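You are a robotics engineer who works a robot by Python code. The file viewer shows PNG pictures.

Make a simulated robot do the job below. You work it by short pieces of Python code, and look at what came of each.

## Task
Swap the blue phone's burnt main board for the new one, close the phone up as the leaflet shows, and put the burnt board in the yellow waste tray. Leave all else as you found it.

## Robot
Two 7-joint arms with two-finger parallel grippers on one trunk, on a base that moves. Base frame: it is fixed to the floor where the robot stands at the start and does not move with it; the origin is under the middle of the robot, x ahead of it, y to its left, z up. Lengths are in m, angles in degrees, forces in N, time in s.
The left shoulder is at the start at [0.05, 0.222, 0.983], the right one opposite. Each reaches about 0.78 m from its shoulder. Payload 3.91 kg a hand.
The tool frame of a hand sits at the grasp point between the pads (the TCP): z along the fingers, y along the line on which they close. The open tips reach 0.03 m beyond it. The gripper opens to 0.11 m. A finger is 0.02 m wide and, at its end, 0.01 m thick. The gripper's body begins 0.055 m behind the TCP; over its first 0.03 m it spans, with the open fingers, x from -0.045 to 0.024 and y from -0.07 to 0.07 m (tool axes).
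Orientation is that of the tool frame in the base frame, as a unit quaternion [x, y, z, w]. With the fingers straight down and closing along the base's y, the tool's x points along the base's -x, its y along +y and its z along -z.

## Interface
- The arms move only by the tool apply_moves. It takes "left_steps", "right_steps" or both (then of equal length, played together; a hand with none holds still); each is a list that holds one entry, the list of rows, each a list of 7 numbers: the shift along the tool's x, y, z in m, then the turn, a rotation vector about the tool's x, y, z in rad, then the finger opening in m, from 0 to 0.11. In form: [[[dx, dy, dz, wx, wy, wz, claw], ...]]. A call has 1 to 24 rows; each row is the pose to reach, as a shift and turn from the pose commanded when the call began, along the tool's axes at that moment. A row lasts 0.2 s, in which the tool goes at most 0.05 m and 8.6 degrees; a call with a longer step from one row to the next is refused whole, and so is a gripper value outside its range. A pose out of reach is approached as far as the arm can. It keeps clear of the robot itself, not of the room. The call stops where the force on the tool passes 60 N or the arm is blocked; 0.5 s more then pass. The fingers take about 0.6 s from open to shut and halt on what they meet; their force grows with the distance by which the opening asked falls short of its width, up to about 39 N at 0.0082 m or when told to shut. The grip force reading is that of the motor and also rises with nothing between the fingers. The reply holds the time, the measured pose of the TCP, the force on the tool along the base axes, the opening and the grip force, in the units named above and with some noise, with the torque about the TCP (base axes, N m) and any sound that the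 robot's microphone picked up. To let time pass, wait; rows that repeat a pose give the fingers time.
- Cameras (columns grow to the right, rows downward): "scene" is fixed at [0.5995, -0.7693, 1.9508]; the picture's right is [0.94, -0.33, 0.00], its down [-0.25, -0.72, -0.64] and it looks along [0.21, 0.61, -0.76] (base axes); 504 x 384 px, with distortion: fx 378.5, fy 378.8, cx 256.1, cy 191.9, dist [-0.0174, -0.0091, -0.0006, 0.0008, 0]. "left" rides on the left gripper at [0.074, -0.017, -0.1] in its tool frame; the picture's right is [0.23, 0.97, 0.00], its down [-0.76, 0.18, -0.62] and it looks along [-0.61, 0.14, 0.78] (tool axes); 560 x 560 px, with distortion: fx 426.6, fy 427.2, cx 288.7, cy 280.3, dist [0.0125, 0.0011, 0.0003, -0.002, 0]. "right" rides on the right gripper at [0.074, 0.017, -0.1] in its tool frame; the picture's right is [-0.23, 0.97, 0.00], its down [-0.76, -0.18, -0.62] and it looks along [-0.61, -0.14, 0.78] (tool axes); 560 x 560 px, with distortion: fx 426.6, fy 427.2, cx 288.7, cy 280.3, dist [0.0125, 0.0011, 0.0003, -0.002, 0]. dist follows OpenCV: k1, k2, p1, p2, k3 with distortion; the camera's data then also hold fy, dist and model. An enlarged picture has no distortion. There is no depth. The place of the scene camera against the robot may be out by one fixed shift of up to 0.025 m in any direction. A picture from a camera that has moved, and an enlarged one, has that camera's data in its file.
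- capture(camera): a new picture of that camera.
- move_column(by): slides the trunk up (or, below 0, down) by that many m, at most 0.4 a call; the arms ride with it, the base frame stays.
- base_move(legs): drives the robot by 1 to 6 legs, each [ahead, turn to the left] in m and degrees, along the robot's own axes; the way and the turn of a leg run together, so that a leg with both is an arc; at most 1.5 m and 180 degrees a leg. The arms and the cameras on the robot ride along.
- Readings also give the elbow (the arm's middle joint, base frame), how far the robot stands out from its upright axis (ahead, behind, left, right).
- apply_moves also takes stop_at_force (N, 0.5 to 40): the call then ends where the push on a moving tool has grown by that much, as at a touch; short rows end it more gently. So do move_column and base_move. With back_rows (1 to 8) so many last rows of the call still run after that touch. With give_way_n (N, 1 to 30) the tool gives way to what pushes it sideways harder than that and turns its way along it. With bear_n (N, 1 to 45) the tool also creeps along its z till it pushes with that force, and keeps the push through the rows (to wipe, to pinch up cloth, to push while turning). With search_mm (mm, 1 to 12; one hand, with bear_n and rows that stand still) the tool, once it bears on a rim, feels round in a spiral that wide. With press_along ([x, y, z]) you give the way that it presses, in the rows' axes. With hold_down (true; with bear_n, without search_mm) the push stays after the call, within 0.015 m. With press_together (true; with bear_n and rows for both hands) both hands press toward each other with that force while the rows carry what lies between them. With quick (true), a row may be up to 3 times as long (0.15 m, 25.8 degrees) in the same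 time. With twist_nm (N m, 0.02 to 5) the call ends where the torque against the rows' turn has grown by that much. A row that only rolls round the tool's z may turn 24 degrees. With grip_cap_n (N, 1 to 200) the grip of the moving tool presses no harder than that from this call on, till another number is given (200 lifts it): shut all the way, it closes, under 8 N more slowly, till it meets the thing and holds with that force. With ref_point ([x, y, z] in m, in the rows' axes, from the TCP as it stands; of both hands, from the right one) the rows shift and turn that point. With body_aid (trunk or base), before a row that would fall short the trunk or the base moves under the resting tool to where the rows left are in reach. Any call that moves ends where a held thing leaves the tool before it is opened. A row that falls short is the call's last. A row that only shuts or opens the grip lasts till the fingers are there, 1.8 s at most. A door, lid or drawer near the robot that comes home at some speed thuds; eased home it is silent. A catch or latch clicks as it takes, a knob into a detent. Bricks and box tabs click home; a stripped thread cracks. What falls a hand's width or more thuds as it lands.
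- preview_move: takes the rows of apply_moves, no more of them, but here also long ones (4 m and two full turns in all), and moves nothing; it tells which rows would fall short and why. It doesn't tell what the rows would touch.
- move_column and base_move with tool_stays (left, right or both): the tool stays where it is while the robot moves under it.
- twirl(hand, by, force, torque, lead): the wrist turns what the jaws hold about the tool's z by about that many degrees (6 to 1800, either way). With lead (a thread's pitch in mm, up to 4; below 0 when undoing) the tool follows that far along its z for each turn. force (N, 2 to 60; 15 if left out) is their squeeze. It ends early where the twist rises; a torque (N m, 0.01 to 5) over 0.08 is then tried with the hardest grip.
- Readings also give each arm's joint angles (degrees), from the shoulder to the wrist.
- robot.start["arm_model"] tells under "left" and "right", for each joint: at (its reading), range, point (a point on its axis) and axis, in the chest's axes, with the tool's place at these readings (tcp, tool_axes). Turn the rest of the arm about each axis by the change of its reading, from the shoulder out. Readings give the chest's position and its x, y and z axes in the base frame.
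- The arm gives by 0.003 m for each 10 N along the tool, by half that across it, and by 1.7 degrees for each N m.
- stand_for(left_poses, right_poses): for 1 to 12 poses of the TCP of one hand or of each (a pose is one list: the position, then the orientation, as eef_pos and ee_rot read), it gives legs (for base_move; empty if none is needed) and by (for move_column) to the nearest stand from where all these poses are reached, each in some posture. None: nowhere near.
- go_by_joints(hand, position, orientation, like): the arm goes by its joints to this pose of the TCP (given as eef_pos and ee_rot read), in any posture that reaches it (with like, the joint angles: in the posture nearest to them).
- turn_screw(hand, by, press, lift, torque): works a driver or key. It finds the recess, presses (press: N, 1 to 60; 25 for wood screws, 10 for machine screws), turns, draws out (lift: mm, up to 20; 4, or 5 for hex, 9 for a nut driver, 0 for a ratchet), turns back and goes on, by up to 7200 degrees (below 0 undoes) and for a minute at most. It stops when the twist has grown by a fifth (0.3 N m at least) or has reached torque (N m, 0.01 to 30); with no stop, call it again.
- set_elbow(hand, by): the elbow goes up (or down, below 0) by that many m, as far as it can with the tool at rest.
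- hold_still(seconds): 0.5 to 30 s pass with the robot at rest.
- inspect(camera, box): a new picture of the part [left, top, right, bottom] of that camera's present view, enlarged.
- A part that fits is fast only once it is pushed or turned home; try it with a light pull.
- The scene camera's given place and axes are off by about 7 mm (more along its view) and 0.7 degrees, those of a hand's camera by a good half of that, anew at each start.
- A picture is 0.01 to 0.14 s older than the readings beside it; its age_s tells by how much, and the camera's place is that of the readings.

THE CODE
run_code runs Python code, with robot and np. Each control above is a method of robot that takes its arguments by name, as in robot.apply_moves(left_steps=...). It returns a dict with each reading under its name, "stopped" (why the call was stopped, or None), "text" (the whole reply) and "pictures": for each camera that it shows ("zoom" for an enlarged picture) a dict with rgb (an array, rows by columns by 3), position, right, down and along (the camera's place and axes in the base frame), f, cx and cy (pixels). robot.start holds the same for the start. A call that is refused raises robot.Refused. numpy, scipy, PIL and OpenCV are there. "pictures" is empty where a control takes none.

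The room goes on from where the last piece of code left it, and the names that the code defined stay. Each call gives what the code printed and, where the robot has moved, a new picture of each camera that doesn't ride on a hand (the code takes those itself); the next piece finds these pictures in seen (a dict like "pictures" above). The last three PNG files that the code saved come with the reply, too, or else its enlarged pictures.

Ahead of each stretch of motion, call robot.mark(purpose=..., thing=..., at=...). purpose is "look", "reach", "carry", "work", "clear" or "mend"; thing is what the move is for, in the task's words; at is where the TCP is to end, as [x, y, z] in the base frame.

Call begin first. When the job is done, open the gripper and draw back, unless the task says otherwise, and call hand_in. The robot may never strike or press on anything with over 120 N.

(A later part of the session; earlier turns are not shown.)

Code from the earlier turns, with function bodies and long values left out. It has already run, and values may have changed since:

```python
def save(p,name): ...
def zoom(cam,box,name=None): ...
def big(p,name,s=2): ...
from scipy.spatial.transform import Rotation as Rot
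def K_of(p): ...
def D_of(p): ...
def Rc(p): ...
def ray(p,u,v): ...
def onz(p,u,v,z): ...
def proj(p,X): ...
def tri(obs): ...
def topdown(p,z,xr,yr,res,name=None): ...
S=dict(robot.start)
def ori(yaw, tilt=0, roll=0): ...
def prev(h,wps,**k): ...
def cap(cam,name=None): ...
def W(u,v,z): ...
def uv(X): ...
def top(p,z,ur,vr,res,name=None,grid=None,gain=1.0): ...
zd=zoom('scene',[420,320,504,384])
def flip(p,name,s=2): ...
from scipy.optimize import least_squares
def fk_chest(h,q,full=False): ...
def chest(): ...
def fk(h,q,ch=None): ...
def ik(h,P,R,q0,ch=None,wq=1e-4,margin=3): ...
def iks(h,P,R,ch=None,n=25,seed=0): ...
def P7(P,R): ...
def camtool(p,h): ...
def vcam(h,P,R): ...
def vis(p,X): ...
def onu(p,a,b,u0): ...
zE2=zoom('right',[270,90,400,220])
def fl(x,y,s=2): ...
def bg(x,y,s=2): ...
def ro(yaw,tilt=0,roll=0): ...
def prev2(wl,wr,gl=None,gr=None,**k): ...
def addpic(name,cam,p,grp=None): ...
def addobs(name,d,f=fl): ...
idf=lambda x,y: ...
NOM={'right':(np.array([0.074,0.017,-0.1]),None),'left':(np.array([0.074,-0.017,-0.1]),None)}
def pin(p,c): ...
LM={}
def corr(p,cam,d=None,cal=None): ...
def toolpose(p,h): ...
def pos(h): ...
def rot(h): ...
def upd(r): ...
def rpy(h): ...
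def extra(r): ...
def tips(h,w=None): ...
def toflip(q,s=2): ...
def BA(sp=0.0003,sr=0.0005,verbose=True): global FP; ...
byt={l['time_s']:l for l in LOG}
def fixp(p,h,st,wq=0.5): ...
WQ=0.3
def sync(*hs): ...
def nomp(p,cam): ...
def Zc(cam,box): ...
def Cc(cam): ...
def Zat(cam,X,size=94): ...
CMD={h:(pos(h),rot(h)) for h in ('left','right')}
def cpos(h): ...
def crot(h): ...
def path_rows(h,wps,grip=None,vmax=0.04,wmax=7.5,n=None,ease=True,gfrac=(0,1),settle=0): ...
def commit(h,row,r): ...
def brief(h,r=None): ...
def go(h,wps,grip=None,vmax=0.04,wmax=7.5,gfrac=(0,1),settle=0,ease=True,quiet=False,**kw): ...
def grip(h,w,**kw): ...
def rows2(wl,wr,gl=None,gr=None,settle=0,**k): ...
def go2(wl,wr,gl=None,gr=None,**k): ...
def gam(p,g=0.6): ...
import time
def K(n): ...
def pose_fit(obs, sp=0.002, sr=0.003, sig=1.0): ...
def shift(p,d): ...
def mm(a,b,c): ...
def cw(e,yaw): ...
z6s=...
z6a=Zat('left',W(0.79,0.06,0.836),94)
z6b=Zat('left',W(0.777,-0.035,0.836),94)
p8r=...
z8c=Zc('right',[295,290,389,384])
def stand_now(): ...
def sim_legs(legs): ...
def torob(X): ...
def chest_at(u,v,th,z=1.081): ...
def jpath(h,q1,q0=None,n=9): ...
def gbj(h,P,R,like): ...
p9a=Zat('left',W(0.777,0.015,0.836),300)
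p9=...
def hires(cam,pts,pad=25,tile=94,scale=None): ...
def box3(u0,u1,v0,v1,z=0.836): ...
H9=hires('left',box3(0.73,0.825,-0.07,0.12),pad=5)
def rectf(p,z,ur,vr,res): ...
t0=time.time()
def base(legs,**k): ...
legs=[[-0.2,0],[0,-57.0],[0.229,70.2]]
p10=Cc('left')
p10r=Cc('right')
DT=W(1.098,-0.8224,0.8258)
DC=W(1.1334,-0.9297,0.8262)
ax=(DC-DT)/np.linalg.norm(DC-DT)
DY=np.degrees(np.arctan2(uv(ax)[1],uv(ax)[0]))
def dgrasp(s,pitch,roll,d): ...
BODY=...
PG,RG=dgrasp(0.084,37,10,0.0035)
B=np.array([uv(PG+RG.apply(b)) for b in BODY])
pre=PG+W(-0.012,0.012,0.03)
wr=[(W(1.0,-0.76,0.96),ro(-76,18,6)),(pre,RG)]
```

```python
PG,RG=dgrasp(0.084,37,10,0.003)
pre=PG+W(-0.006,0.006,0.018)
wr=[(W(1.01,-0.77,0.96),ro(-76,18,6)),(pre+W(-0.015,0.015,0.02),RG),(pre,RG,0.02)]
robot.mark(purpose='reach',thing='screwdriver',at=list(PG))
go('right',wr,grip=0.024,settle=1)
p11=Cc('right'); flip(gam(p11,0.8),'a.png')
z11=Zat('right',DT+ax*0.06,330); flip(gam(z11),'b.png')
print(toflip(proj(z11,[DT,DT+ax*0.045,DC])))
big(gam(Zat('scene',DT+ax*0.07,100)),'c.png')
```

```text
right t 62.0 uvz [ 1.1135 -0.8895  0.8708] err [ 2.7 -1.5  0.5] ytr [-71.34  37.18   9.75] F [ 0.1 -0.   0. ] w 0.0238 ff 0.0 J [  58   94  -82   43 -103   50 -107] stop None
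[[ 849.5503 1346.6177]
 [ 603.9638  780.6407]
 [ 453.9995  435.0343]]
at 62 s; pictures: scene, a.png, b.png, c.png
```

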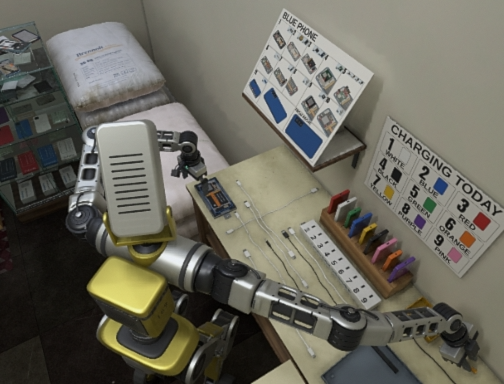

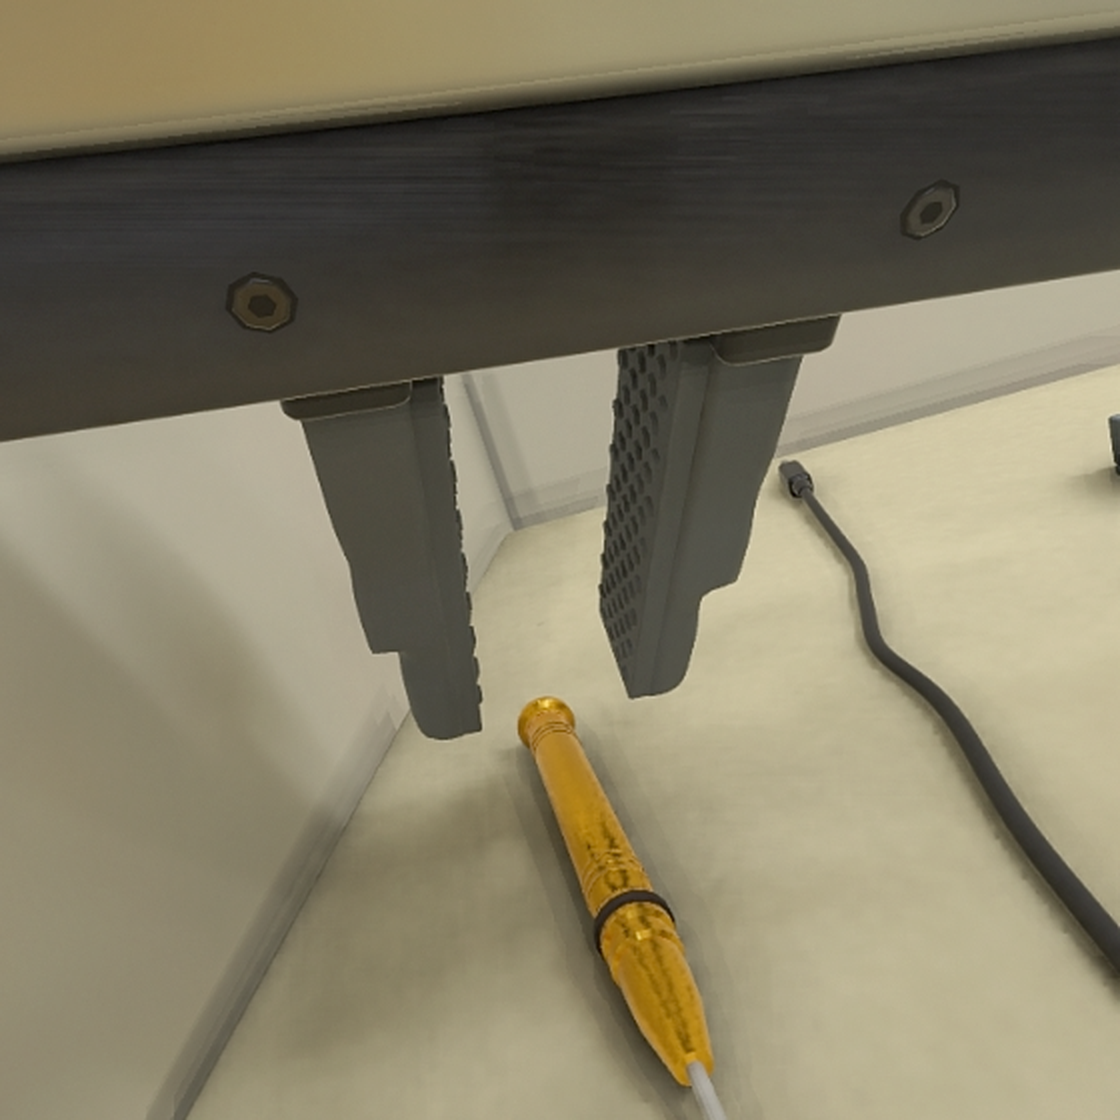

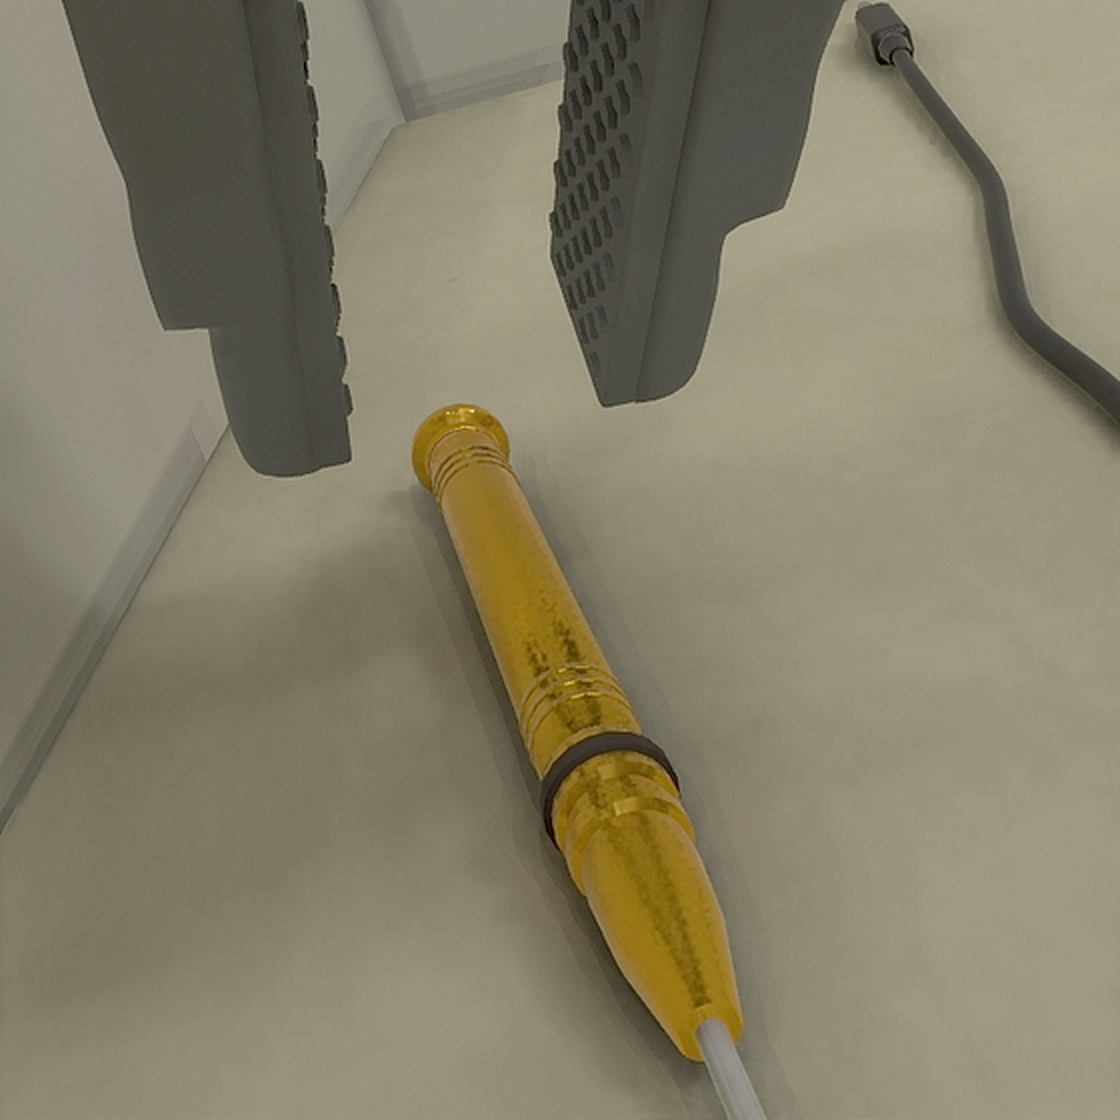

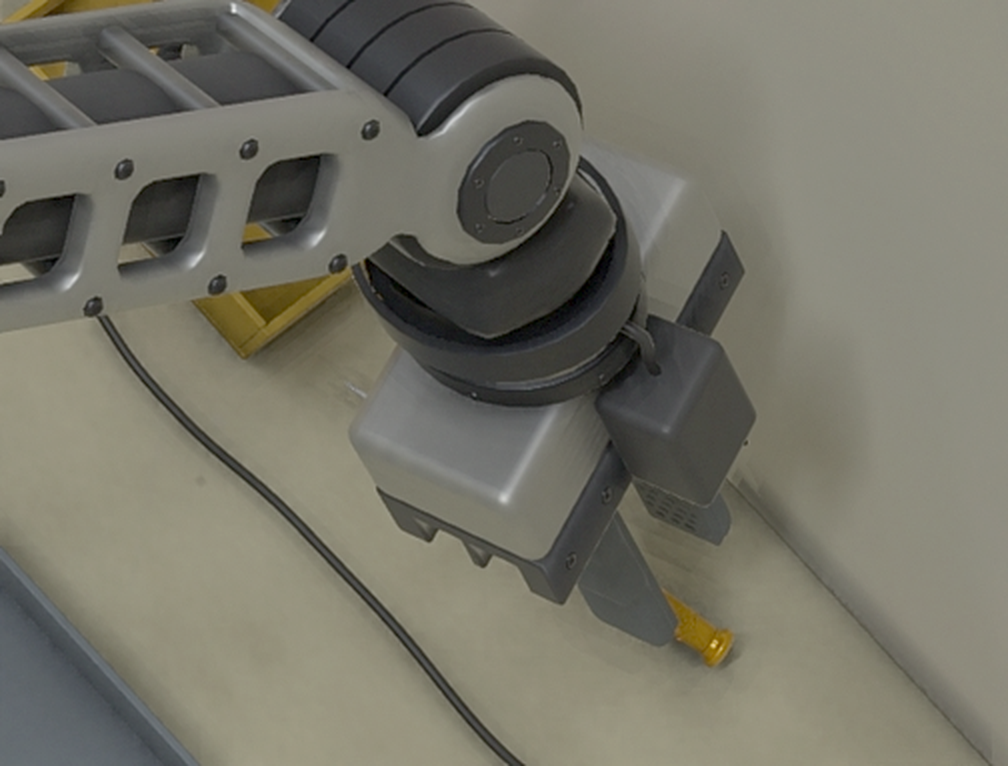

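```python
CMD['right']=(cpos('right')+mm(2.4,-1,1.0),crot('right'))
go('right',[(PG+mm(0,0,-1.5),RG)],vmax=0.005,ease=False,grip=0.021,stop_at_force=3)
z12=Zat('right',DT+ax*0.084,200); flip(gam(z12),'a.png',1)
```

```text
CMD reset right
right t 63.8 uvz [ 1.117  -0.8934  0.8518] err [0. 0. 0.] ytr [-71.68  37.22   9.74] F [-0.1 -0.2  0.1] w 0.021 ff 0.1 J [  56   91  -84   37  -99   47 -109] stop stopped in row 5 (right hand): the force on the tool changed by as much as was asked; the commanded pose now lies on the row's line, as far along as the tool got
  > stopped in row 5 (right hand): the force on the tool changed by as much as was asked; the commanded pose now lies on the row's line, as far along as the tool got
at 64 s; pictures: scene, a.png
```

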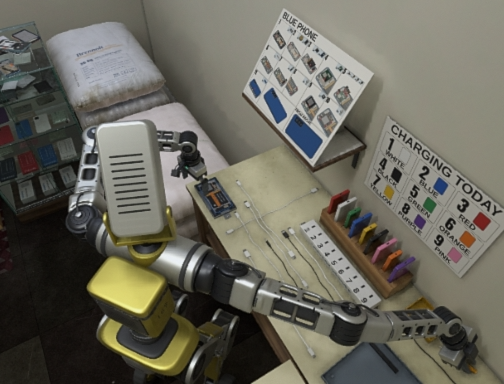

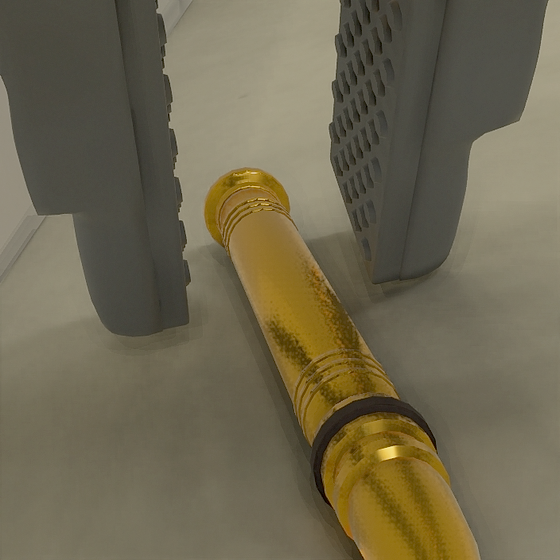

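```python
go('right',[(cpos('right')+mm(0,0,-0.7),None)],grip=0.0,grip_cap_n=22,settle=3)
DRV_PICK=(cpos('right'),crot('right'),pos('right'),rot('right'))
z12=Zat('right',DT+ax*0.084,200); flip(gam(z12),'a.png',1)
if 0.007<S['right_grip_width']<0.014:
    robot.mark(purpose='carry',thing='screwdriver',at=list(W(0.86,-0.13,1.03)))
    go('right',[(cpos('right')+mm(-8,4,30),None)],vmax=0.012,settle=1)
    p13=Cc('right'); flip(gam(p13,0.8),'b.png')
```

```text
right t 65.4 uvz [ 1.1169 -0.8934  0.8508] err [-0.1  0.  -0.3] ytr [-71.65  37.28   9.76] F [-0.3  0.3 -0.5] w 0.0078 ff 25.0 J [  56   91  -85   38  -99   47 -108] stop None
  > left_mean force: [0.06, 0.26, -0.11]
  > right_mean force: [0.05, 0.01, 0.41]
right t 66.4 uvz [ 1.1085 -0.89    0.8814] err [-0.4 -0.6  0.3] ytr [-71.64  37.26   9.81] F [-0.4 -1.   0.5] w 0.0078 ff 24.5 J [  58   96  -80   46 -104   52 -106] stop None
at 66 s; pictures: scene, a.png, b.png
```

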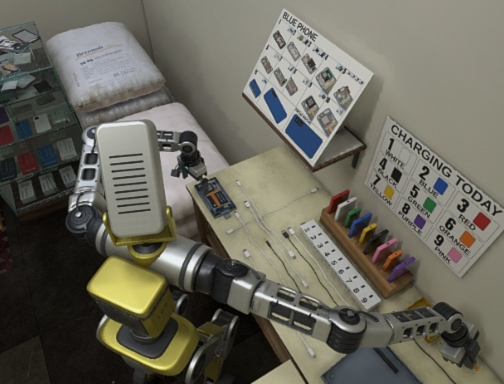

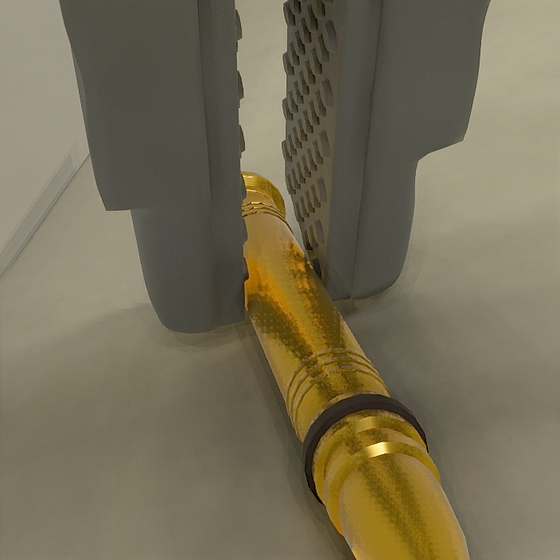

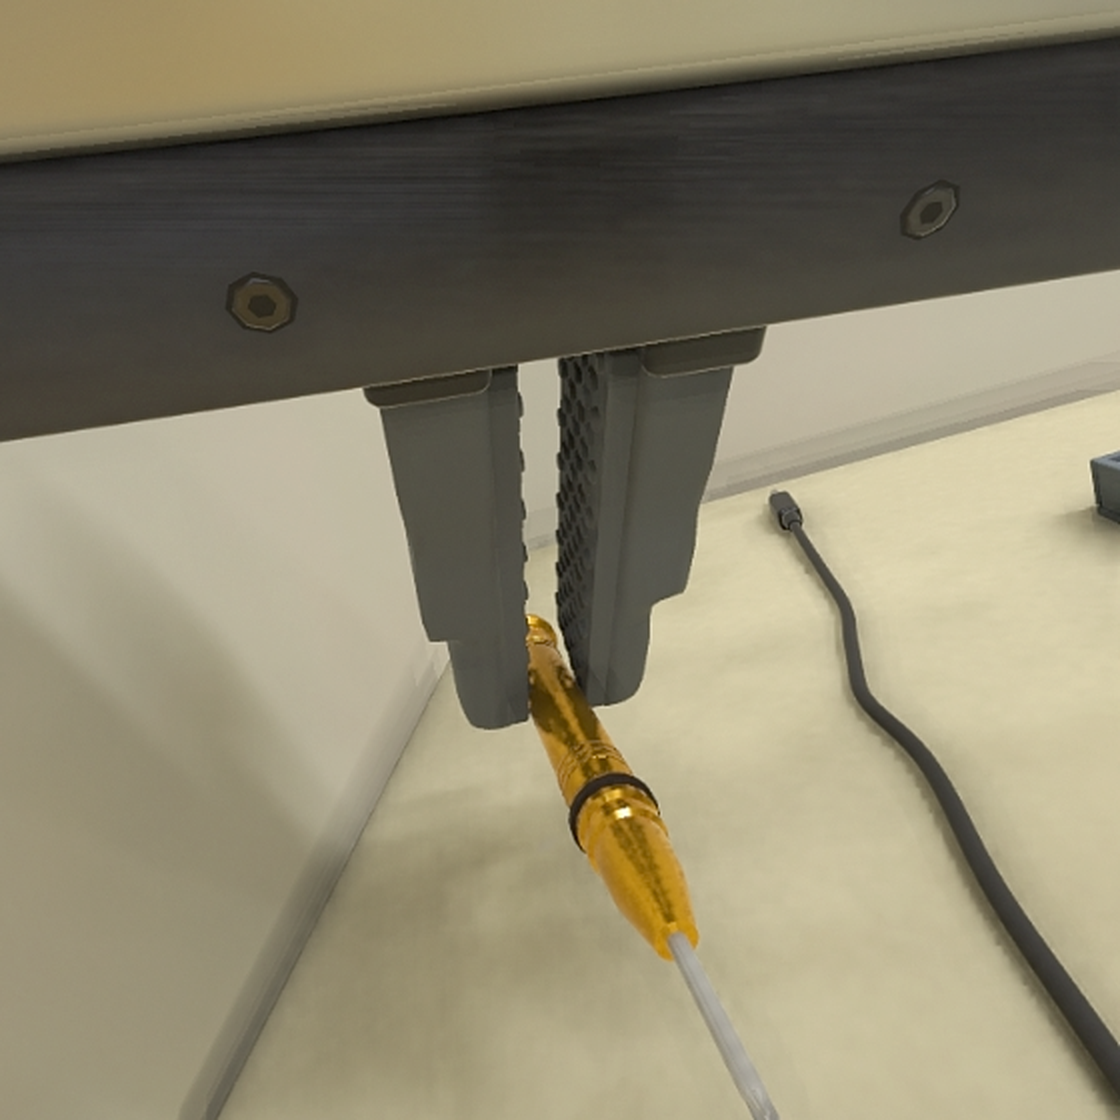

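```python
def tcam(p,h):
    t,A=NOM[h]; return corr(dict(p,position=t,right=A[0],down=A[1],along=A[2]),h)
def fit_driver(obs,x0,extra_res=None):
    # obs: (cam dict, s, u, v); unknown: point at s=0.07 (3), direction (2)
    def pts(x,s):
        d=x[3:6]/np.linalg.norm(x[3:6]); return x[:3]+d*(s-0.07)
    def f(x):
        o=[(proj(p,pts(x,s))-[u,v])*np.linalg.norm(pts(x,s)-p['position'])/p['f']/2e-4 for p,s,u,v in obs]
        o.append([(np.linalg.norm(x[3:6])-1)*100])
        if extra_res: o.append(extra_res(pts(x,0.07),x[3:6]))
        return np.concatenate(o)
    s=least_squares(f,x0,x_scale=1e-2); return s.x[:3],s.x[3:6]/np.linalg.norm(s.x[3:6]),s.fun
z13=Zc('right',[140,0,340,200]); flip(gam(z13),'a.png')
z13s=Zat('scene',pos('right')+rot('right').apply([0.02,0,0.02]),100); big(gam(z13s),'b.png')
print(uv(p13['position']),robot.capture(camera='right')['text'])
```

```text
[ 1.0818 -0.7707  0.9166] taken
at 66 s; pictures: a.png, b.png
```

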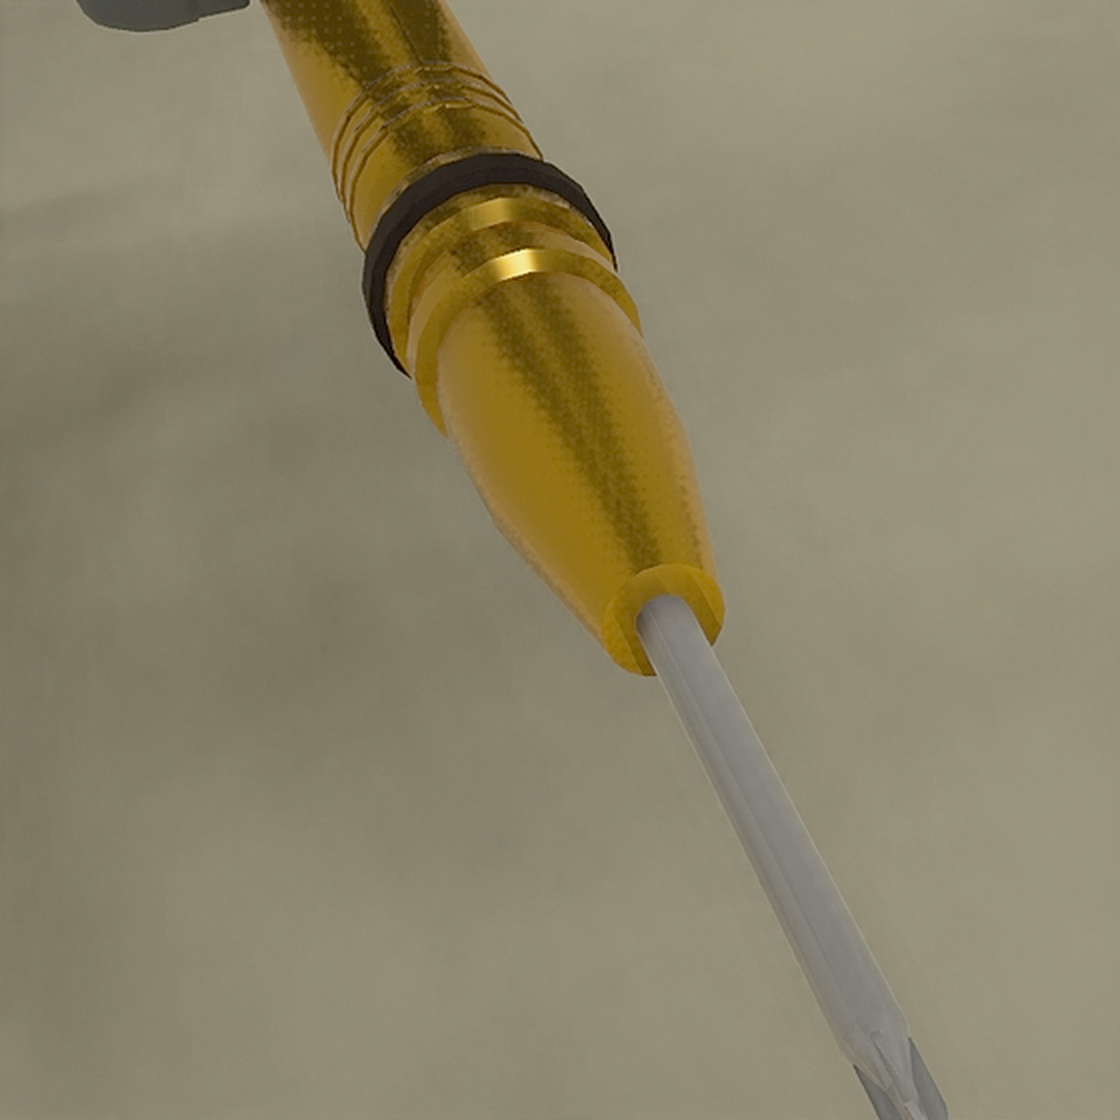

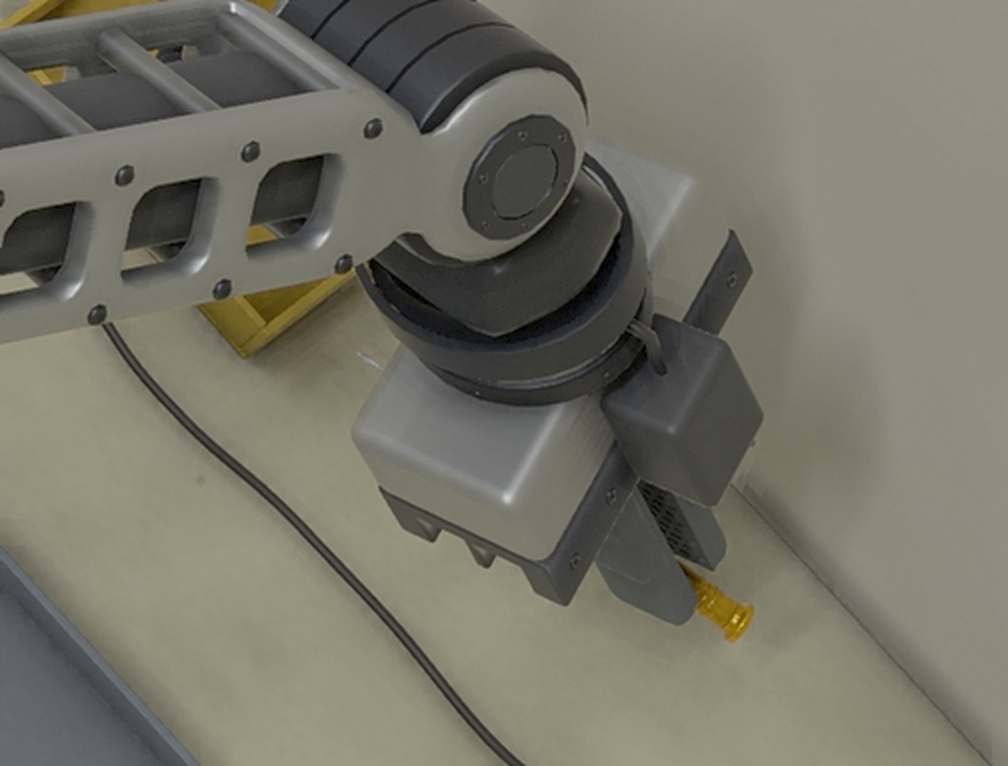

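```python
Pr,Rr=pos('right'),rot('right')
c70,dd,res=fit_driver([(z13,0.0452,*fl(490,288)),(z13,0.0217,*fl(663,620)),(z13s,0.0,*bg(358,353)),(z13s,0.113,*bg(745,624))],np.r_[DT+ax*0.07+mm(-8,4,30),ax],lambda c,d:np.array([Rr.inv().apply(c-Pr)[1]/3e-4,Rr.inv().apply(d)[1]/0.01]))
print(uv(c70),uv(dd),res.round(1)); c70t=Rr.inv().apply(c70-Pr); ddt=Rr.inv().apply(dd); print(c70t,ddt,np.degrees(np.arctan2(ddt[2],-ddt[0])))
def frame(z,x):
    z=z/np.linalg.norm(z); x=x-z*(x@z); x/=np.linalg.norm(x); return Rot.from_matrix(np.c_[x,np.cross(z,x),z])
def hd(a,el=0): a=np.radians(a); el=np.radians(el); return W(np.cos(a)*np.cos(el),np.sin(a)*np.cos(el),np.sin(el))
ALPHA=25; C55=W(0.835,-0.14,1.0)
pit=np.degrees(np.arctan2(ddt[2],-ddt[0]))
RHO=ro(ALPHA,pit,45); PHO=C55-RHO.apply(c70t+ddt*(0.055-0.07)); print(uv(PHO),uv(RHO.apply([0,0,1])),uv(RHO.apply(ddt)))
RL=frame(hd(ALPHA-90),hd(ALPHA)); PL=C55-0.023*hd(ALPHA-90)
wr=[(W(1.0,-0.78,0.97),ro(-62,25,10)),(W(0.92,-0.45,1.0),ro(-20,30,25)),(PHO,RHO)]
wl=[(W(0.74,0.04,0.98),ro(-20,35,20)),(PL-0.05*hd(ALPHA-90),RL)]
print((RL.inv()*crot('left')).magnitude()*57.3)
prev2(wl,wr,vmax=0.045,wmax=8)
for m,q in iks('left',PL,RL,n=16)[:6]: print('  ',round(m),q.round(0),uv(fk('left',q)[2][3]))
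```

```text
[ 1.1123 -0.8851  0.8559] [ 0.3186 -0.9478  0.0144] [ 2.4  2.9  1.2 -1.  -1.9  1.8 -1.7  1.1 -0.   2.3  0.6]
[0.0185 0.0007 0.0186] [-0.804   0.0063  0.5946] 36.483448773821706
[ 0.86   -0.1491  1.0179] [ 0.2986  0.7666 -0.5685] [0.9044 0.4267 0.0045]
172.75541218364222
22 right hand would fall short: row 13, 14, 15, 16, 17, 18, 19, 20, 21, 22 (row 13: joint 4 at its end (1 is at the shoulder); short by 0.006 m and 1.0 degrees; another posture of the arm reaches the last pose; with body_aid the robot looks for a place from which the rows are in reach)
   51 [ 71.  28. -79.  93. -19.  39.   3.] [0.4772 0.1607 0.996 ]
   30 [ 39.   7. -31.  93. -75.  68.  35.] [0.491  0.0488 0.863 ]
   26 [  41.    9.  -34.   93.  107.  -66. -146.] [0.4883 0.0587 0.8679]
   10 [  32.  -13.  -11.   93.   84.  -90. -144.] [ 0.5223 -0.0466  0.8456]
   6 [ 114.   13. -141.   93.   64.   58.  -52.] [0.5328 0.1149 1.1855]
at 66 s; pictures: scene
```

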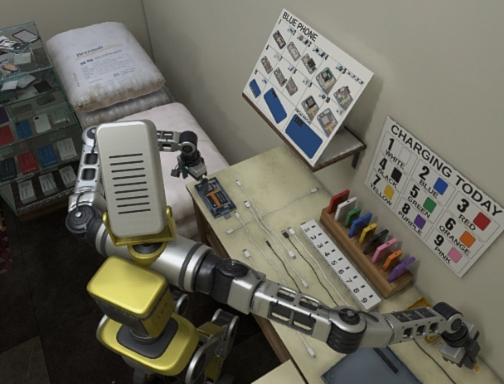

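```python
RL=frame(hd(ALPHA-90),-hd(ALPHA)); PL=C55-0.023*hd(ALPHA-90)
print((RL.inv()*crot('left')).magnitude()*57.3)
wr=[(W(1.0,-0.78,0.965),ro(-62,20,8)),(W(0.94,-0.47,0.98),ro(-25,12,10)),(W(0.90,-0.25,1.0),ro(8,25,28)),(PHO,RHO)]
wl=[(PL-0.045*hd(ALPHA-90),RL)]
prev2(wl,wr,vmax=0.045,wmax=8)
for m,q in iks('left',PL,RL,n=16)[:6]: print('  ',round(m),q.round(0),uv(fk('left',q)[2][3]))
RL2=ro(ALPHA-90,90)
for m,q in iks('left',PL,RL2,n=16)[:6]: print(' 2',round(m),q.round(0),uv(fk('left',q)[2][3]))
rows=path_rows('left',wl,vmax=0.045,wmax=8)
for r_ in rows[::3]:
    P=cpos('left')+crot('left').apply(r_[:3]); R=crot('left')*Rot.from_rotvec(r_[3:6]); B=np.array([uv(P+R.apply(b*[1,-1,1])) for b in np.vstack([BODY,[[0,.065,.03],[0,-.065,.03]]])]); print(uv(P),B[:,2].min().round(3))
```

```text
90.46862952234338
21 every row is in reach
   35 [ 43.  12. -38.  93. 111. -62.  32.] [0.4845 0.0749 0.8777]
   23 [  45.   15.  -42.   93.  -65.   59. -149.] [0.482  0.0865 0.8861]
   21 [  48.   18.  -47.   93.  -60.   55. -151.] [0.479  0.1022 0.8995]
   15 [  54.   22.  -56.   93.  -49.   49. -157.] [0.4757 0.1263 0.9266]
   14 [  96.   26. -113.   93. -150.  -42.  -33.] [0.4981 0.1627 1.1018]
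   13 [ 32. -10. -13.  93.  86. -87.  36.] [ 0.5186 -0.0366  0.845 ]
 2 51 [ 77.  29. -87.  93.  -8.  38.  85.] [0.4802 0.1662 1.0206]
 2 36 [  94.   27. -111.   93.   27.   41.   60.] [0.496  0.1644 1.0943]
 2 31 [ 40.   8. -33.  93. 106. -67. -56.] [0.4896 0.0536 0.8652]
 2 24 [ 101.   23. -121.   93. -140.  -45. -129.] [0.5059 0.1547 1.126 ]
 2 23 [ 103.   22. -124.   93. -136.  -47. -132.] [0.5096 0.1503 1.1359]
 2 20 [  99.   25. -118.   93. -144.  -43. -126.] [0.5022 0.1588 1.115 ]
[0.7278 0.0528 0.9098] 0.874
[0.7507 0.0146 0.9361] 0.878
[ 0.7735 -0.0236  0.9624] 0.892
[ 0.7964 -0.0618  0.9886] 0.919
at 66 s; pictures: scene
```

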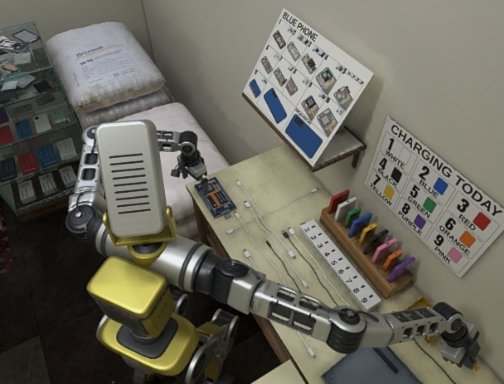

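```python
robot.mark(purpose='carry',thing='screwdriver, to take it from behind',at=list(PHO))
go2(wl,wr,gl=0.04,vmax=0.045,wmax=8,settle=1)
p14l=Cc('left'); flip(gam(p14l,0.8),'a.png'); p14r=Cc('right'); flip(gam(p14r,0.8),'b.png')
def dpt(s): return pos('right')+rot('right').apply(c70t+ddt*(s-0.07))
print(toflip(proj(p14l,[dpt(0),dpt(0.0217),dpt(0.0452),dpt(0.113)])))
```

```text
left t 71.3 uvz [ 0.8073 -0.0786  1.0016] err [ 1.  -0.2  1.6] ytr [-120.44  145.68  -89.82] F [ 0.4 -0.8  0.2] w 0.0401 ff 0.1 J [ 58  30 -60  93 143 -50  16] stop None
right t 71.3 uvz [ 0.8569 -0.1499  1.0198] err [-3.1 -0.9  1.9] ytr [25.01 36.38 44.93] F [-0.2 -0.5  0. ] w 0.0078 ff 24.8 J [  62   57  -47  138 -123   72  -79] stop None
[[ 470.1022 1112.6143]
 [ 505.0128  967.8134]
 [ 536.45    837.9465]
 [ 602.7982  565.4723]]
at 71 s; pictures: scene, a.png, b.png
```

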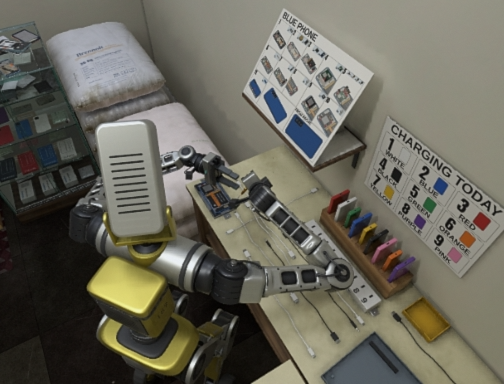

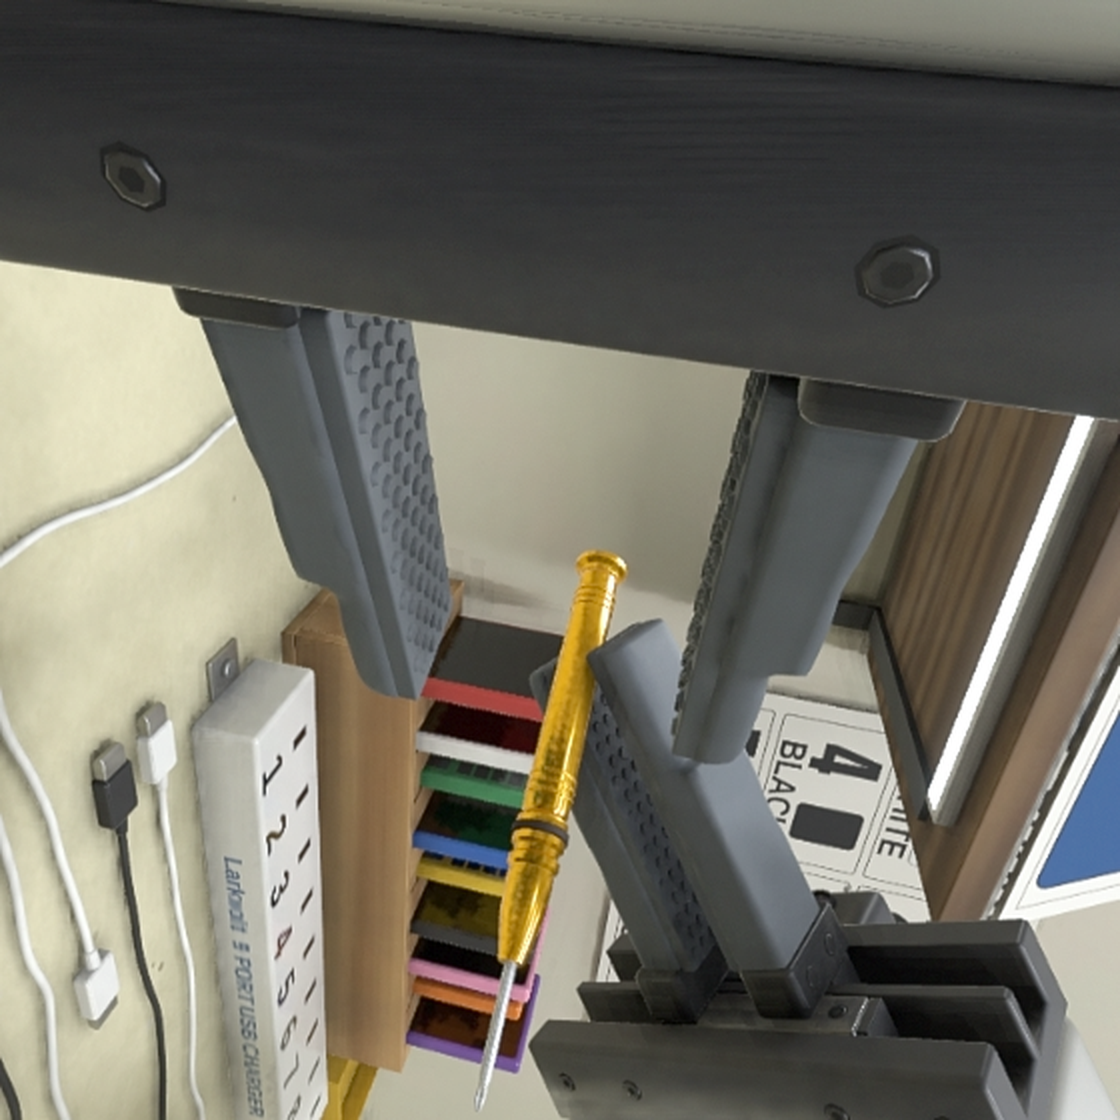

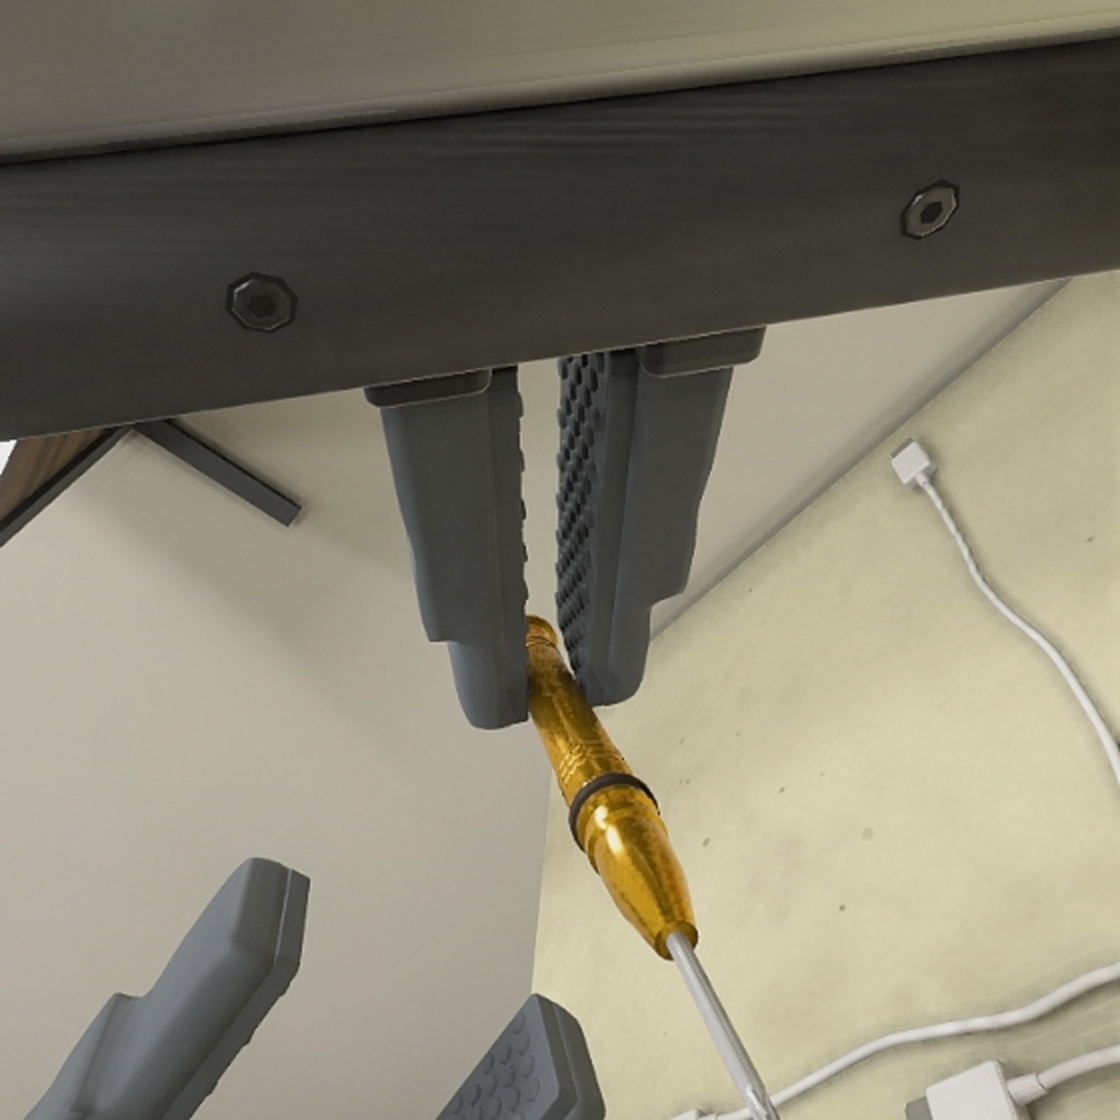

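```python
c70,dd,res=fit_driver([(p14l,0.0,*fl(478,1110)),(p14l,0.0217,*fl(511,959)),(p14l,0.0452,*fl(540,832)),(p14l,0.111,*fl(602,565)),(p14r,0.0452,*fl(615,816)),(p14r,0.0217,*fl(677,941))],np.r_[dpt(0.07),rot('right').apply(ddt)])
print(uv(c70),uv(dd),res.round(1),uv(dpt(0.07)))
def fingerpts(P,R,w):
    g=np.array([[x,sy*(w/2+y),z] for x in np.linspace(-0.01,0.01,11) for sy in(1,-1) for z in np.arange(-0.04,0.0301,0.002) for y in (np.linspace(0,0.010,6) if z>0.008 else np.linspace(0,0.015,8))])
    return P+R.apply(g)
from scipy.spatial import cKDTree
zl=hd(ALPHA-90); zl=zl-dd*(zl@dd); zl/=np.linalg.norm(zl)
RL=frame(zl,-dd)
Tr=cKDTree(fingerpts(pos('right'),rot('right'),0.008))
for s in (0.052,0.055,0.058):
    PL=c70+dd*(s-0.07)-0.0245*zl
    print(s,[round(Tr.query(fingerpts(PL,RL,w))[0].min(),4) for w in (0.022,0.009)])
```

```text
[ 0.8459 -0.1335  1.0018] [ 0.8959  0.4442 -0.0051] [ 3.3  2.1  3.1 -4.4  2.1 -1.5  2.1 -0.4  5.6  1.4  4.   4.1  0. ] [ 0.8454 -0.1345  1.0019]
0.052 [np.float64(0.0033), np.float64(0.0061)]
0.055 [np.float64(0.0011), np.float64(0.0038)]
0.058 [np.float64(0.0005), np.float64(0.0017)]
at 71 s; pictures: none, as the robot has not moved
```

```python
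def rebase(h): CMD[h]=(pos(h),rot(h))
rebase('left')
PL=c70+dd*(0.056-0.07)-0.025*zl
robot.mark(purpose='reach',thing='screwdriver, passing it between the hands',at=list(PL))
go('left',[(PL-0.012*zl,RL),(PL,RL,0.006)],grip=0.019,vmax=0.015,gfrac=(0,0.6),settle=1)
z15=Zat('left',dpt(0.056),300); flip(gam(z15,0.8),'a.png',1); p15r=Cc('right'); flip(gam(p15r,0.8),'b.png')
```

```text
left t 72.9 uvz [ 0.8203 -0.1169  1.0009] err [-1.9  0.5 -1. ] ytr [ 130.9  -104.96  -89.59] F [-0.2  0.   0. ] w 0.0191 ff 0.1 J [ 58  26 -63  95 139 -44  19] stop None
at 73 s; pictures: scene, a.png, b.png
```

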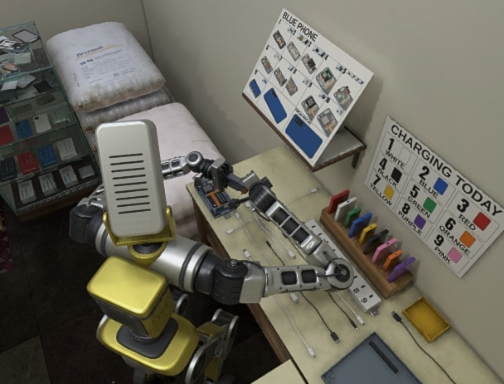

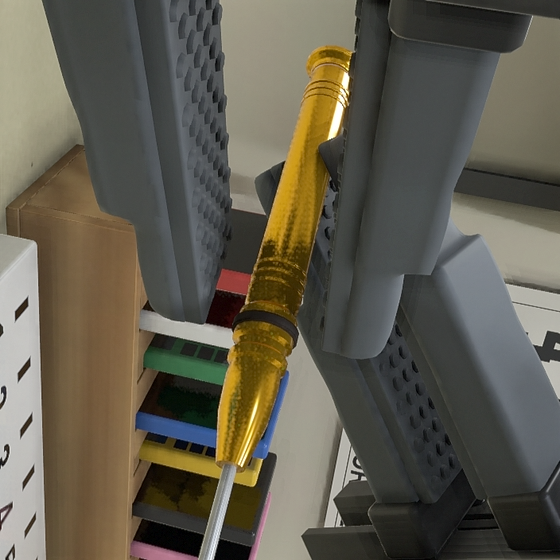

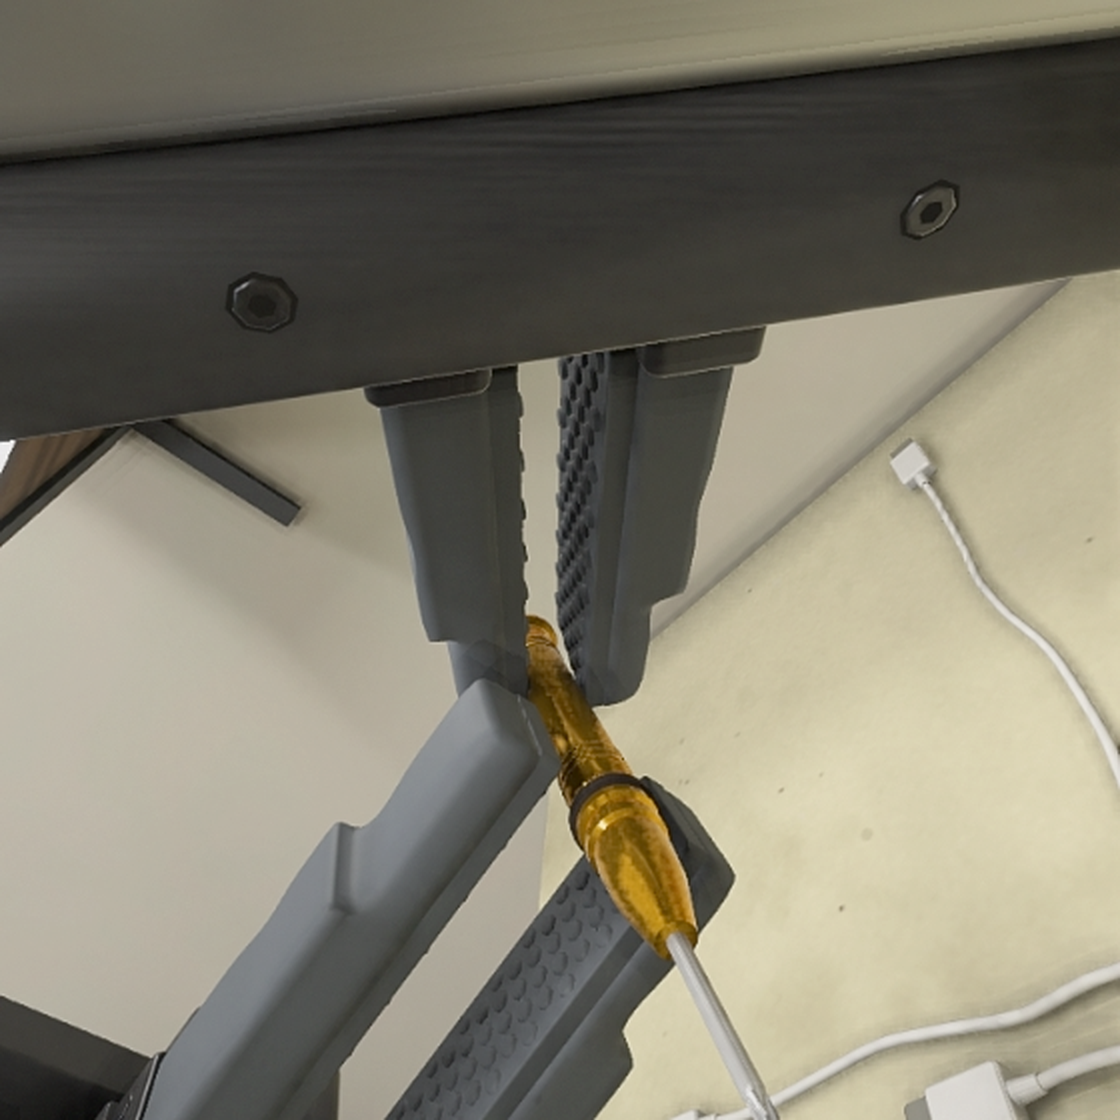

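```python
go('left',[(cpos('left')+mm(2.2,0,0.3),None)],grip=0.0,grip_cap_n=28,settle=3)
if S['left_grip_width']>0.006:
    go('right',[(cpos('right'),None)],grip=0.016,grip_cap_n=200,settle=1)
    z16=Zat('left',pos('left')+rot('left').apply([0,0,0.025]),400); flip(gam(z16,0.8),'a.png'); p16r=Cc('right'); flip(gam(p16r,0.8),'b.png')
```

```text
left t 74.0 uvz [ 0.822  -0.1167  1.0008] err [-2.4  0.7 -1.4] ytr [117.62 -91.75 -89.54] F [-0.7  0.4  0.1] w 0.0094 ff 25.3 J [ 59  26 -63  94 139 -44  19] stop None
  > left_mean force: [-0.94, -0.05, -0.2]
  > right_mean force: [0.95, 0.41, -0.2]
right t 74.8 uvz [ 0.857  -0.1499  1.0198] err [-3.  -0.9  1.9] ytr [24.96 36.39 44.85] F [ 0.8  0.6 -0.4] w 0.0161 ff 0.0 J [  62   57  -47  138 -123   72  -79] stop None
  > left_mean force: [-0.55, -0.05, -0.03]
  > right_mean force: [0.39, 0.13, -0.24]
at 75 s; pictures: scene, a.png, b.png
```

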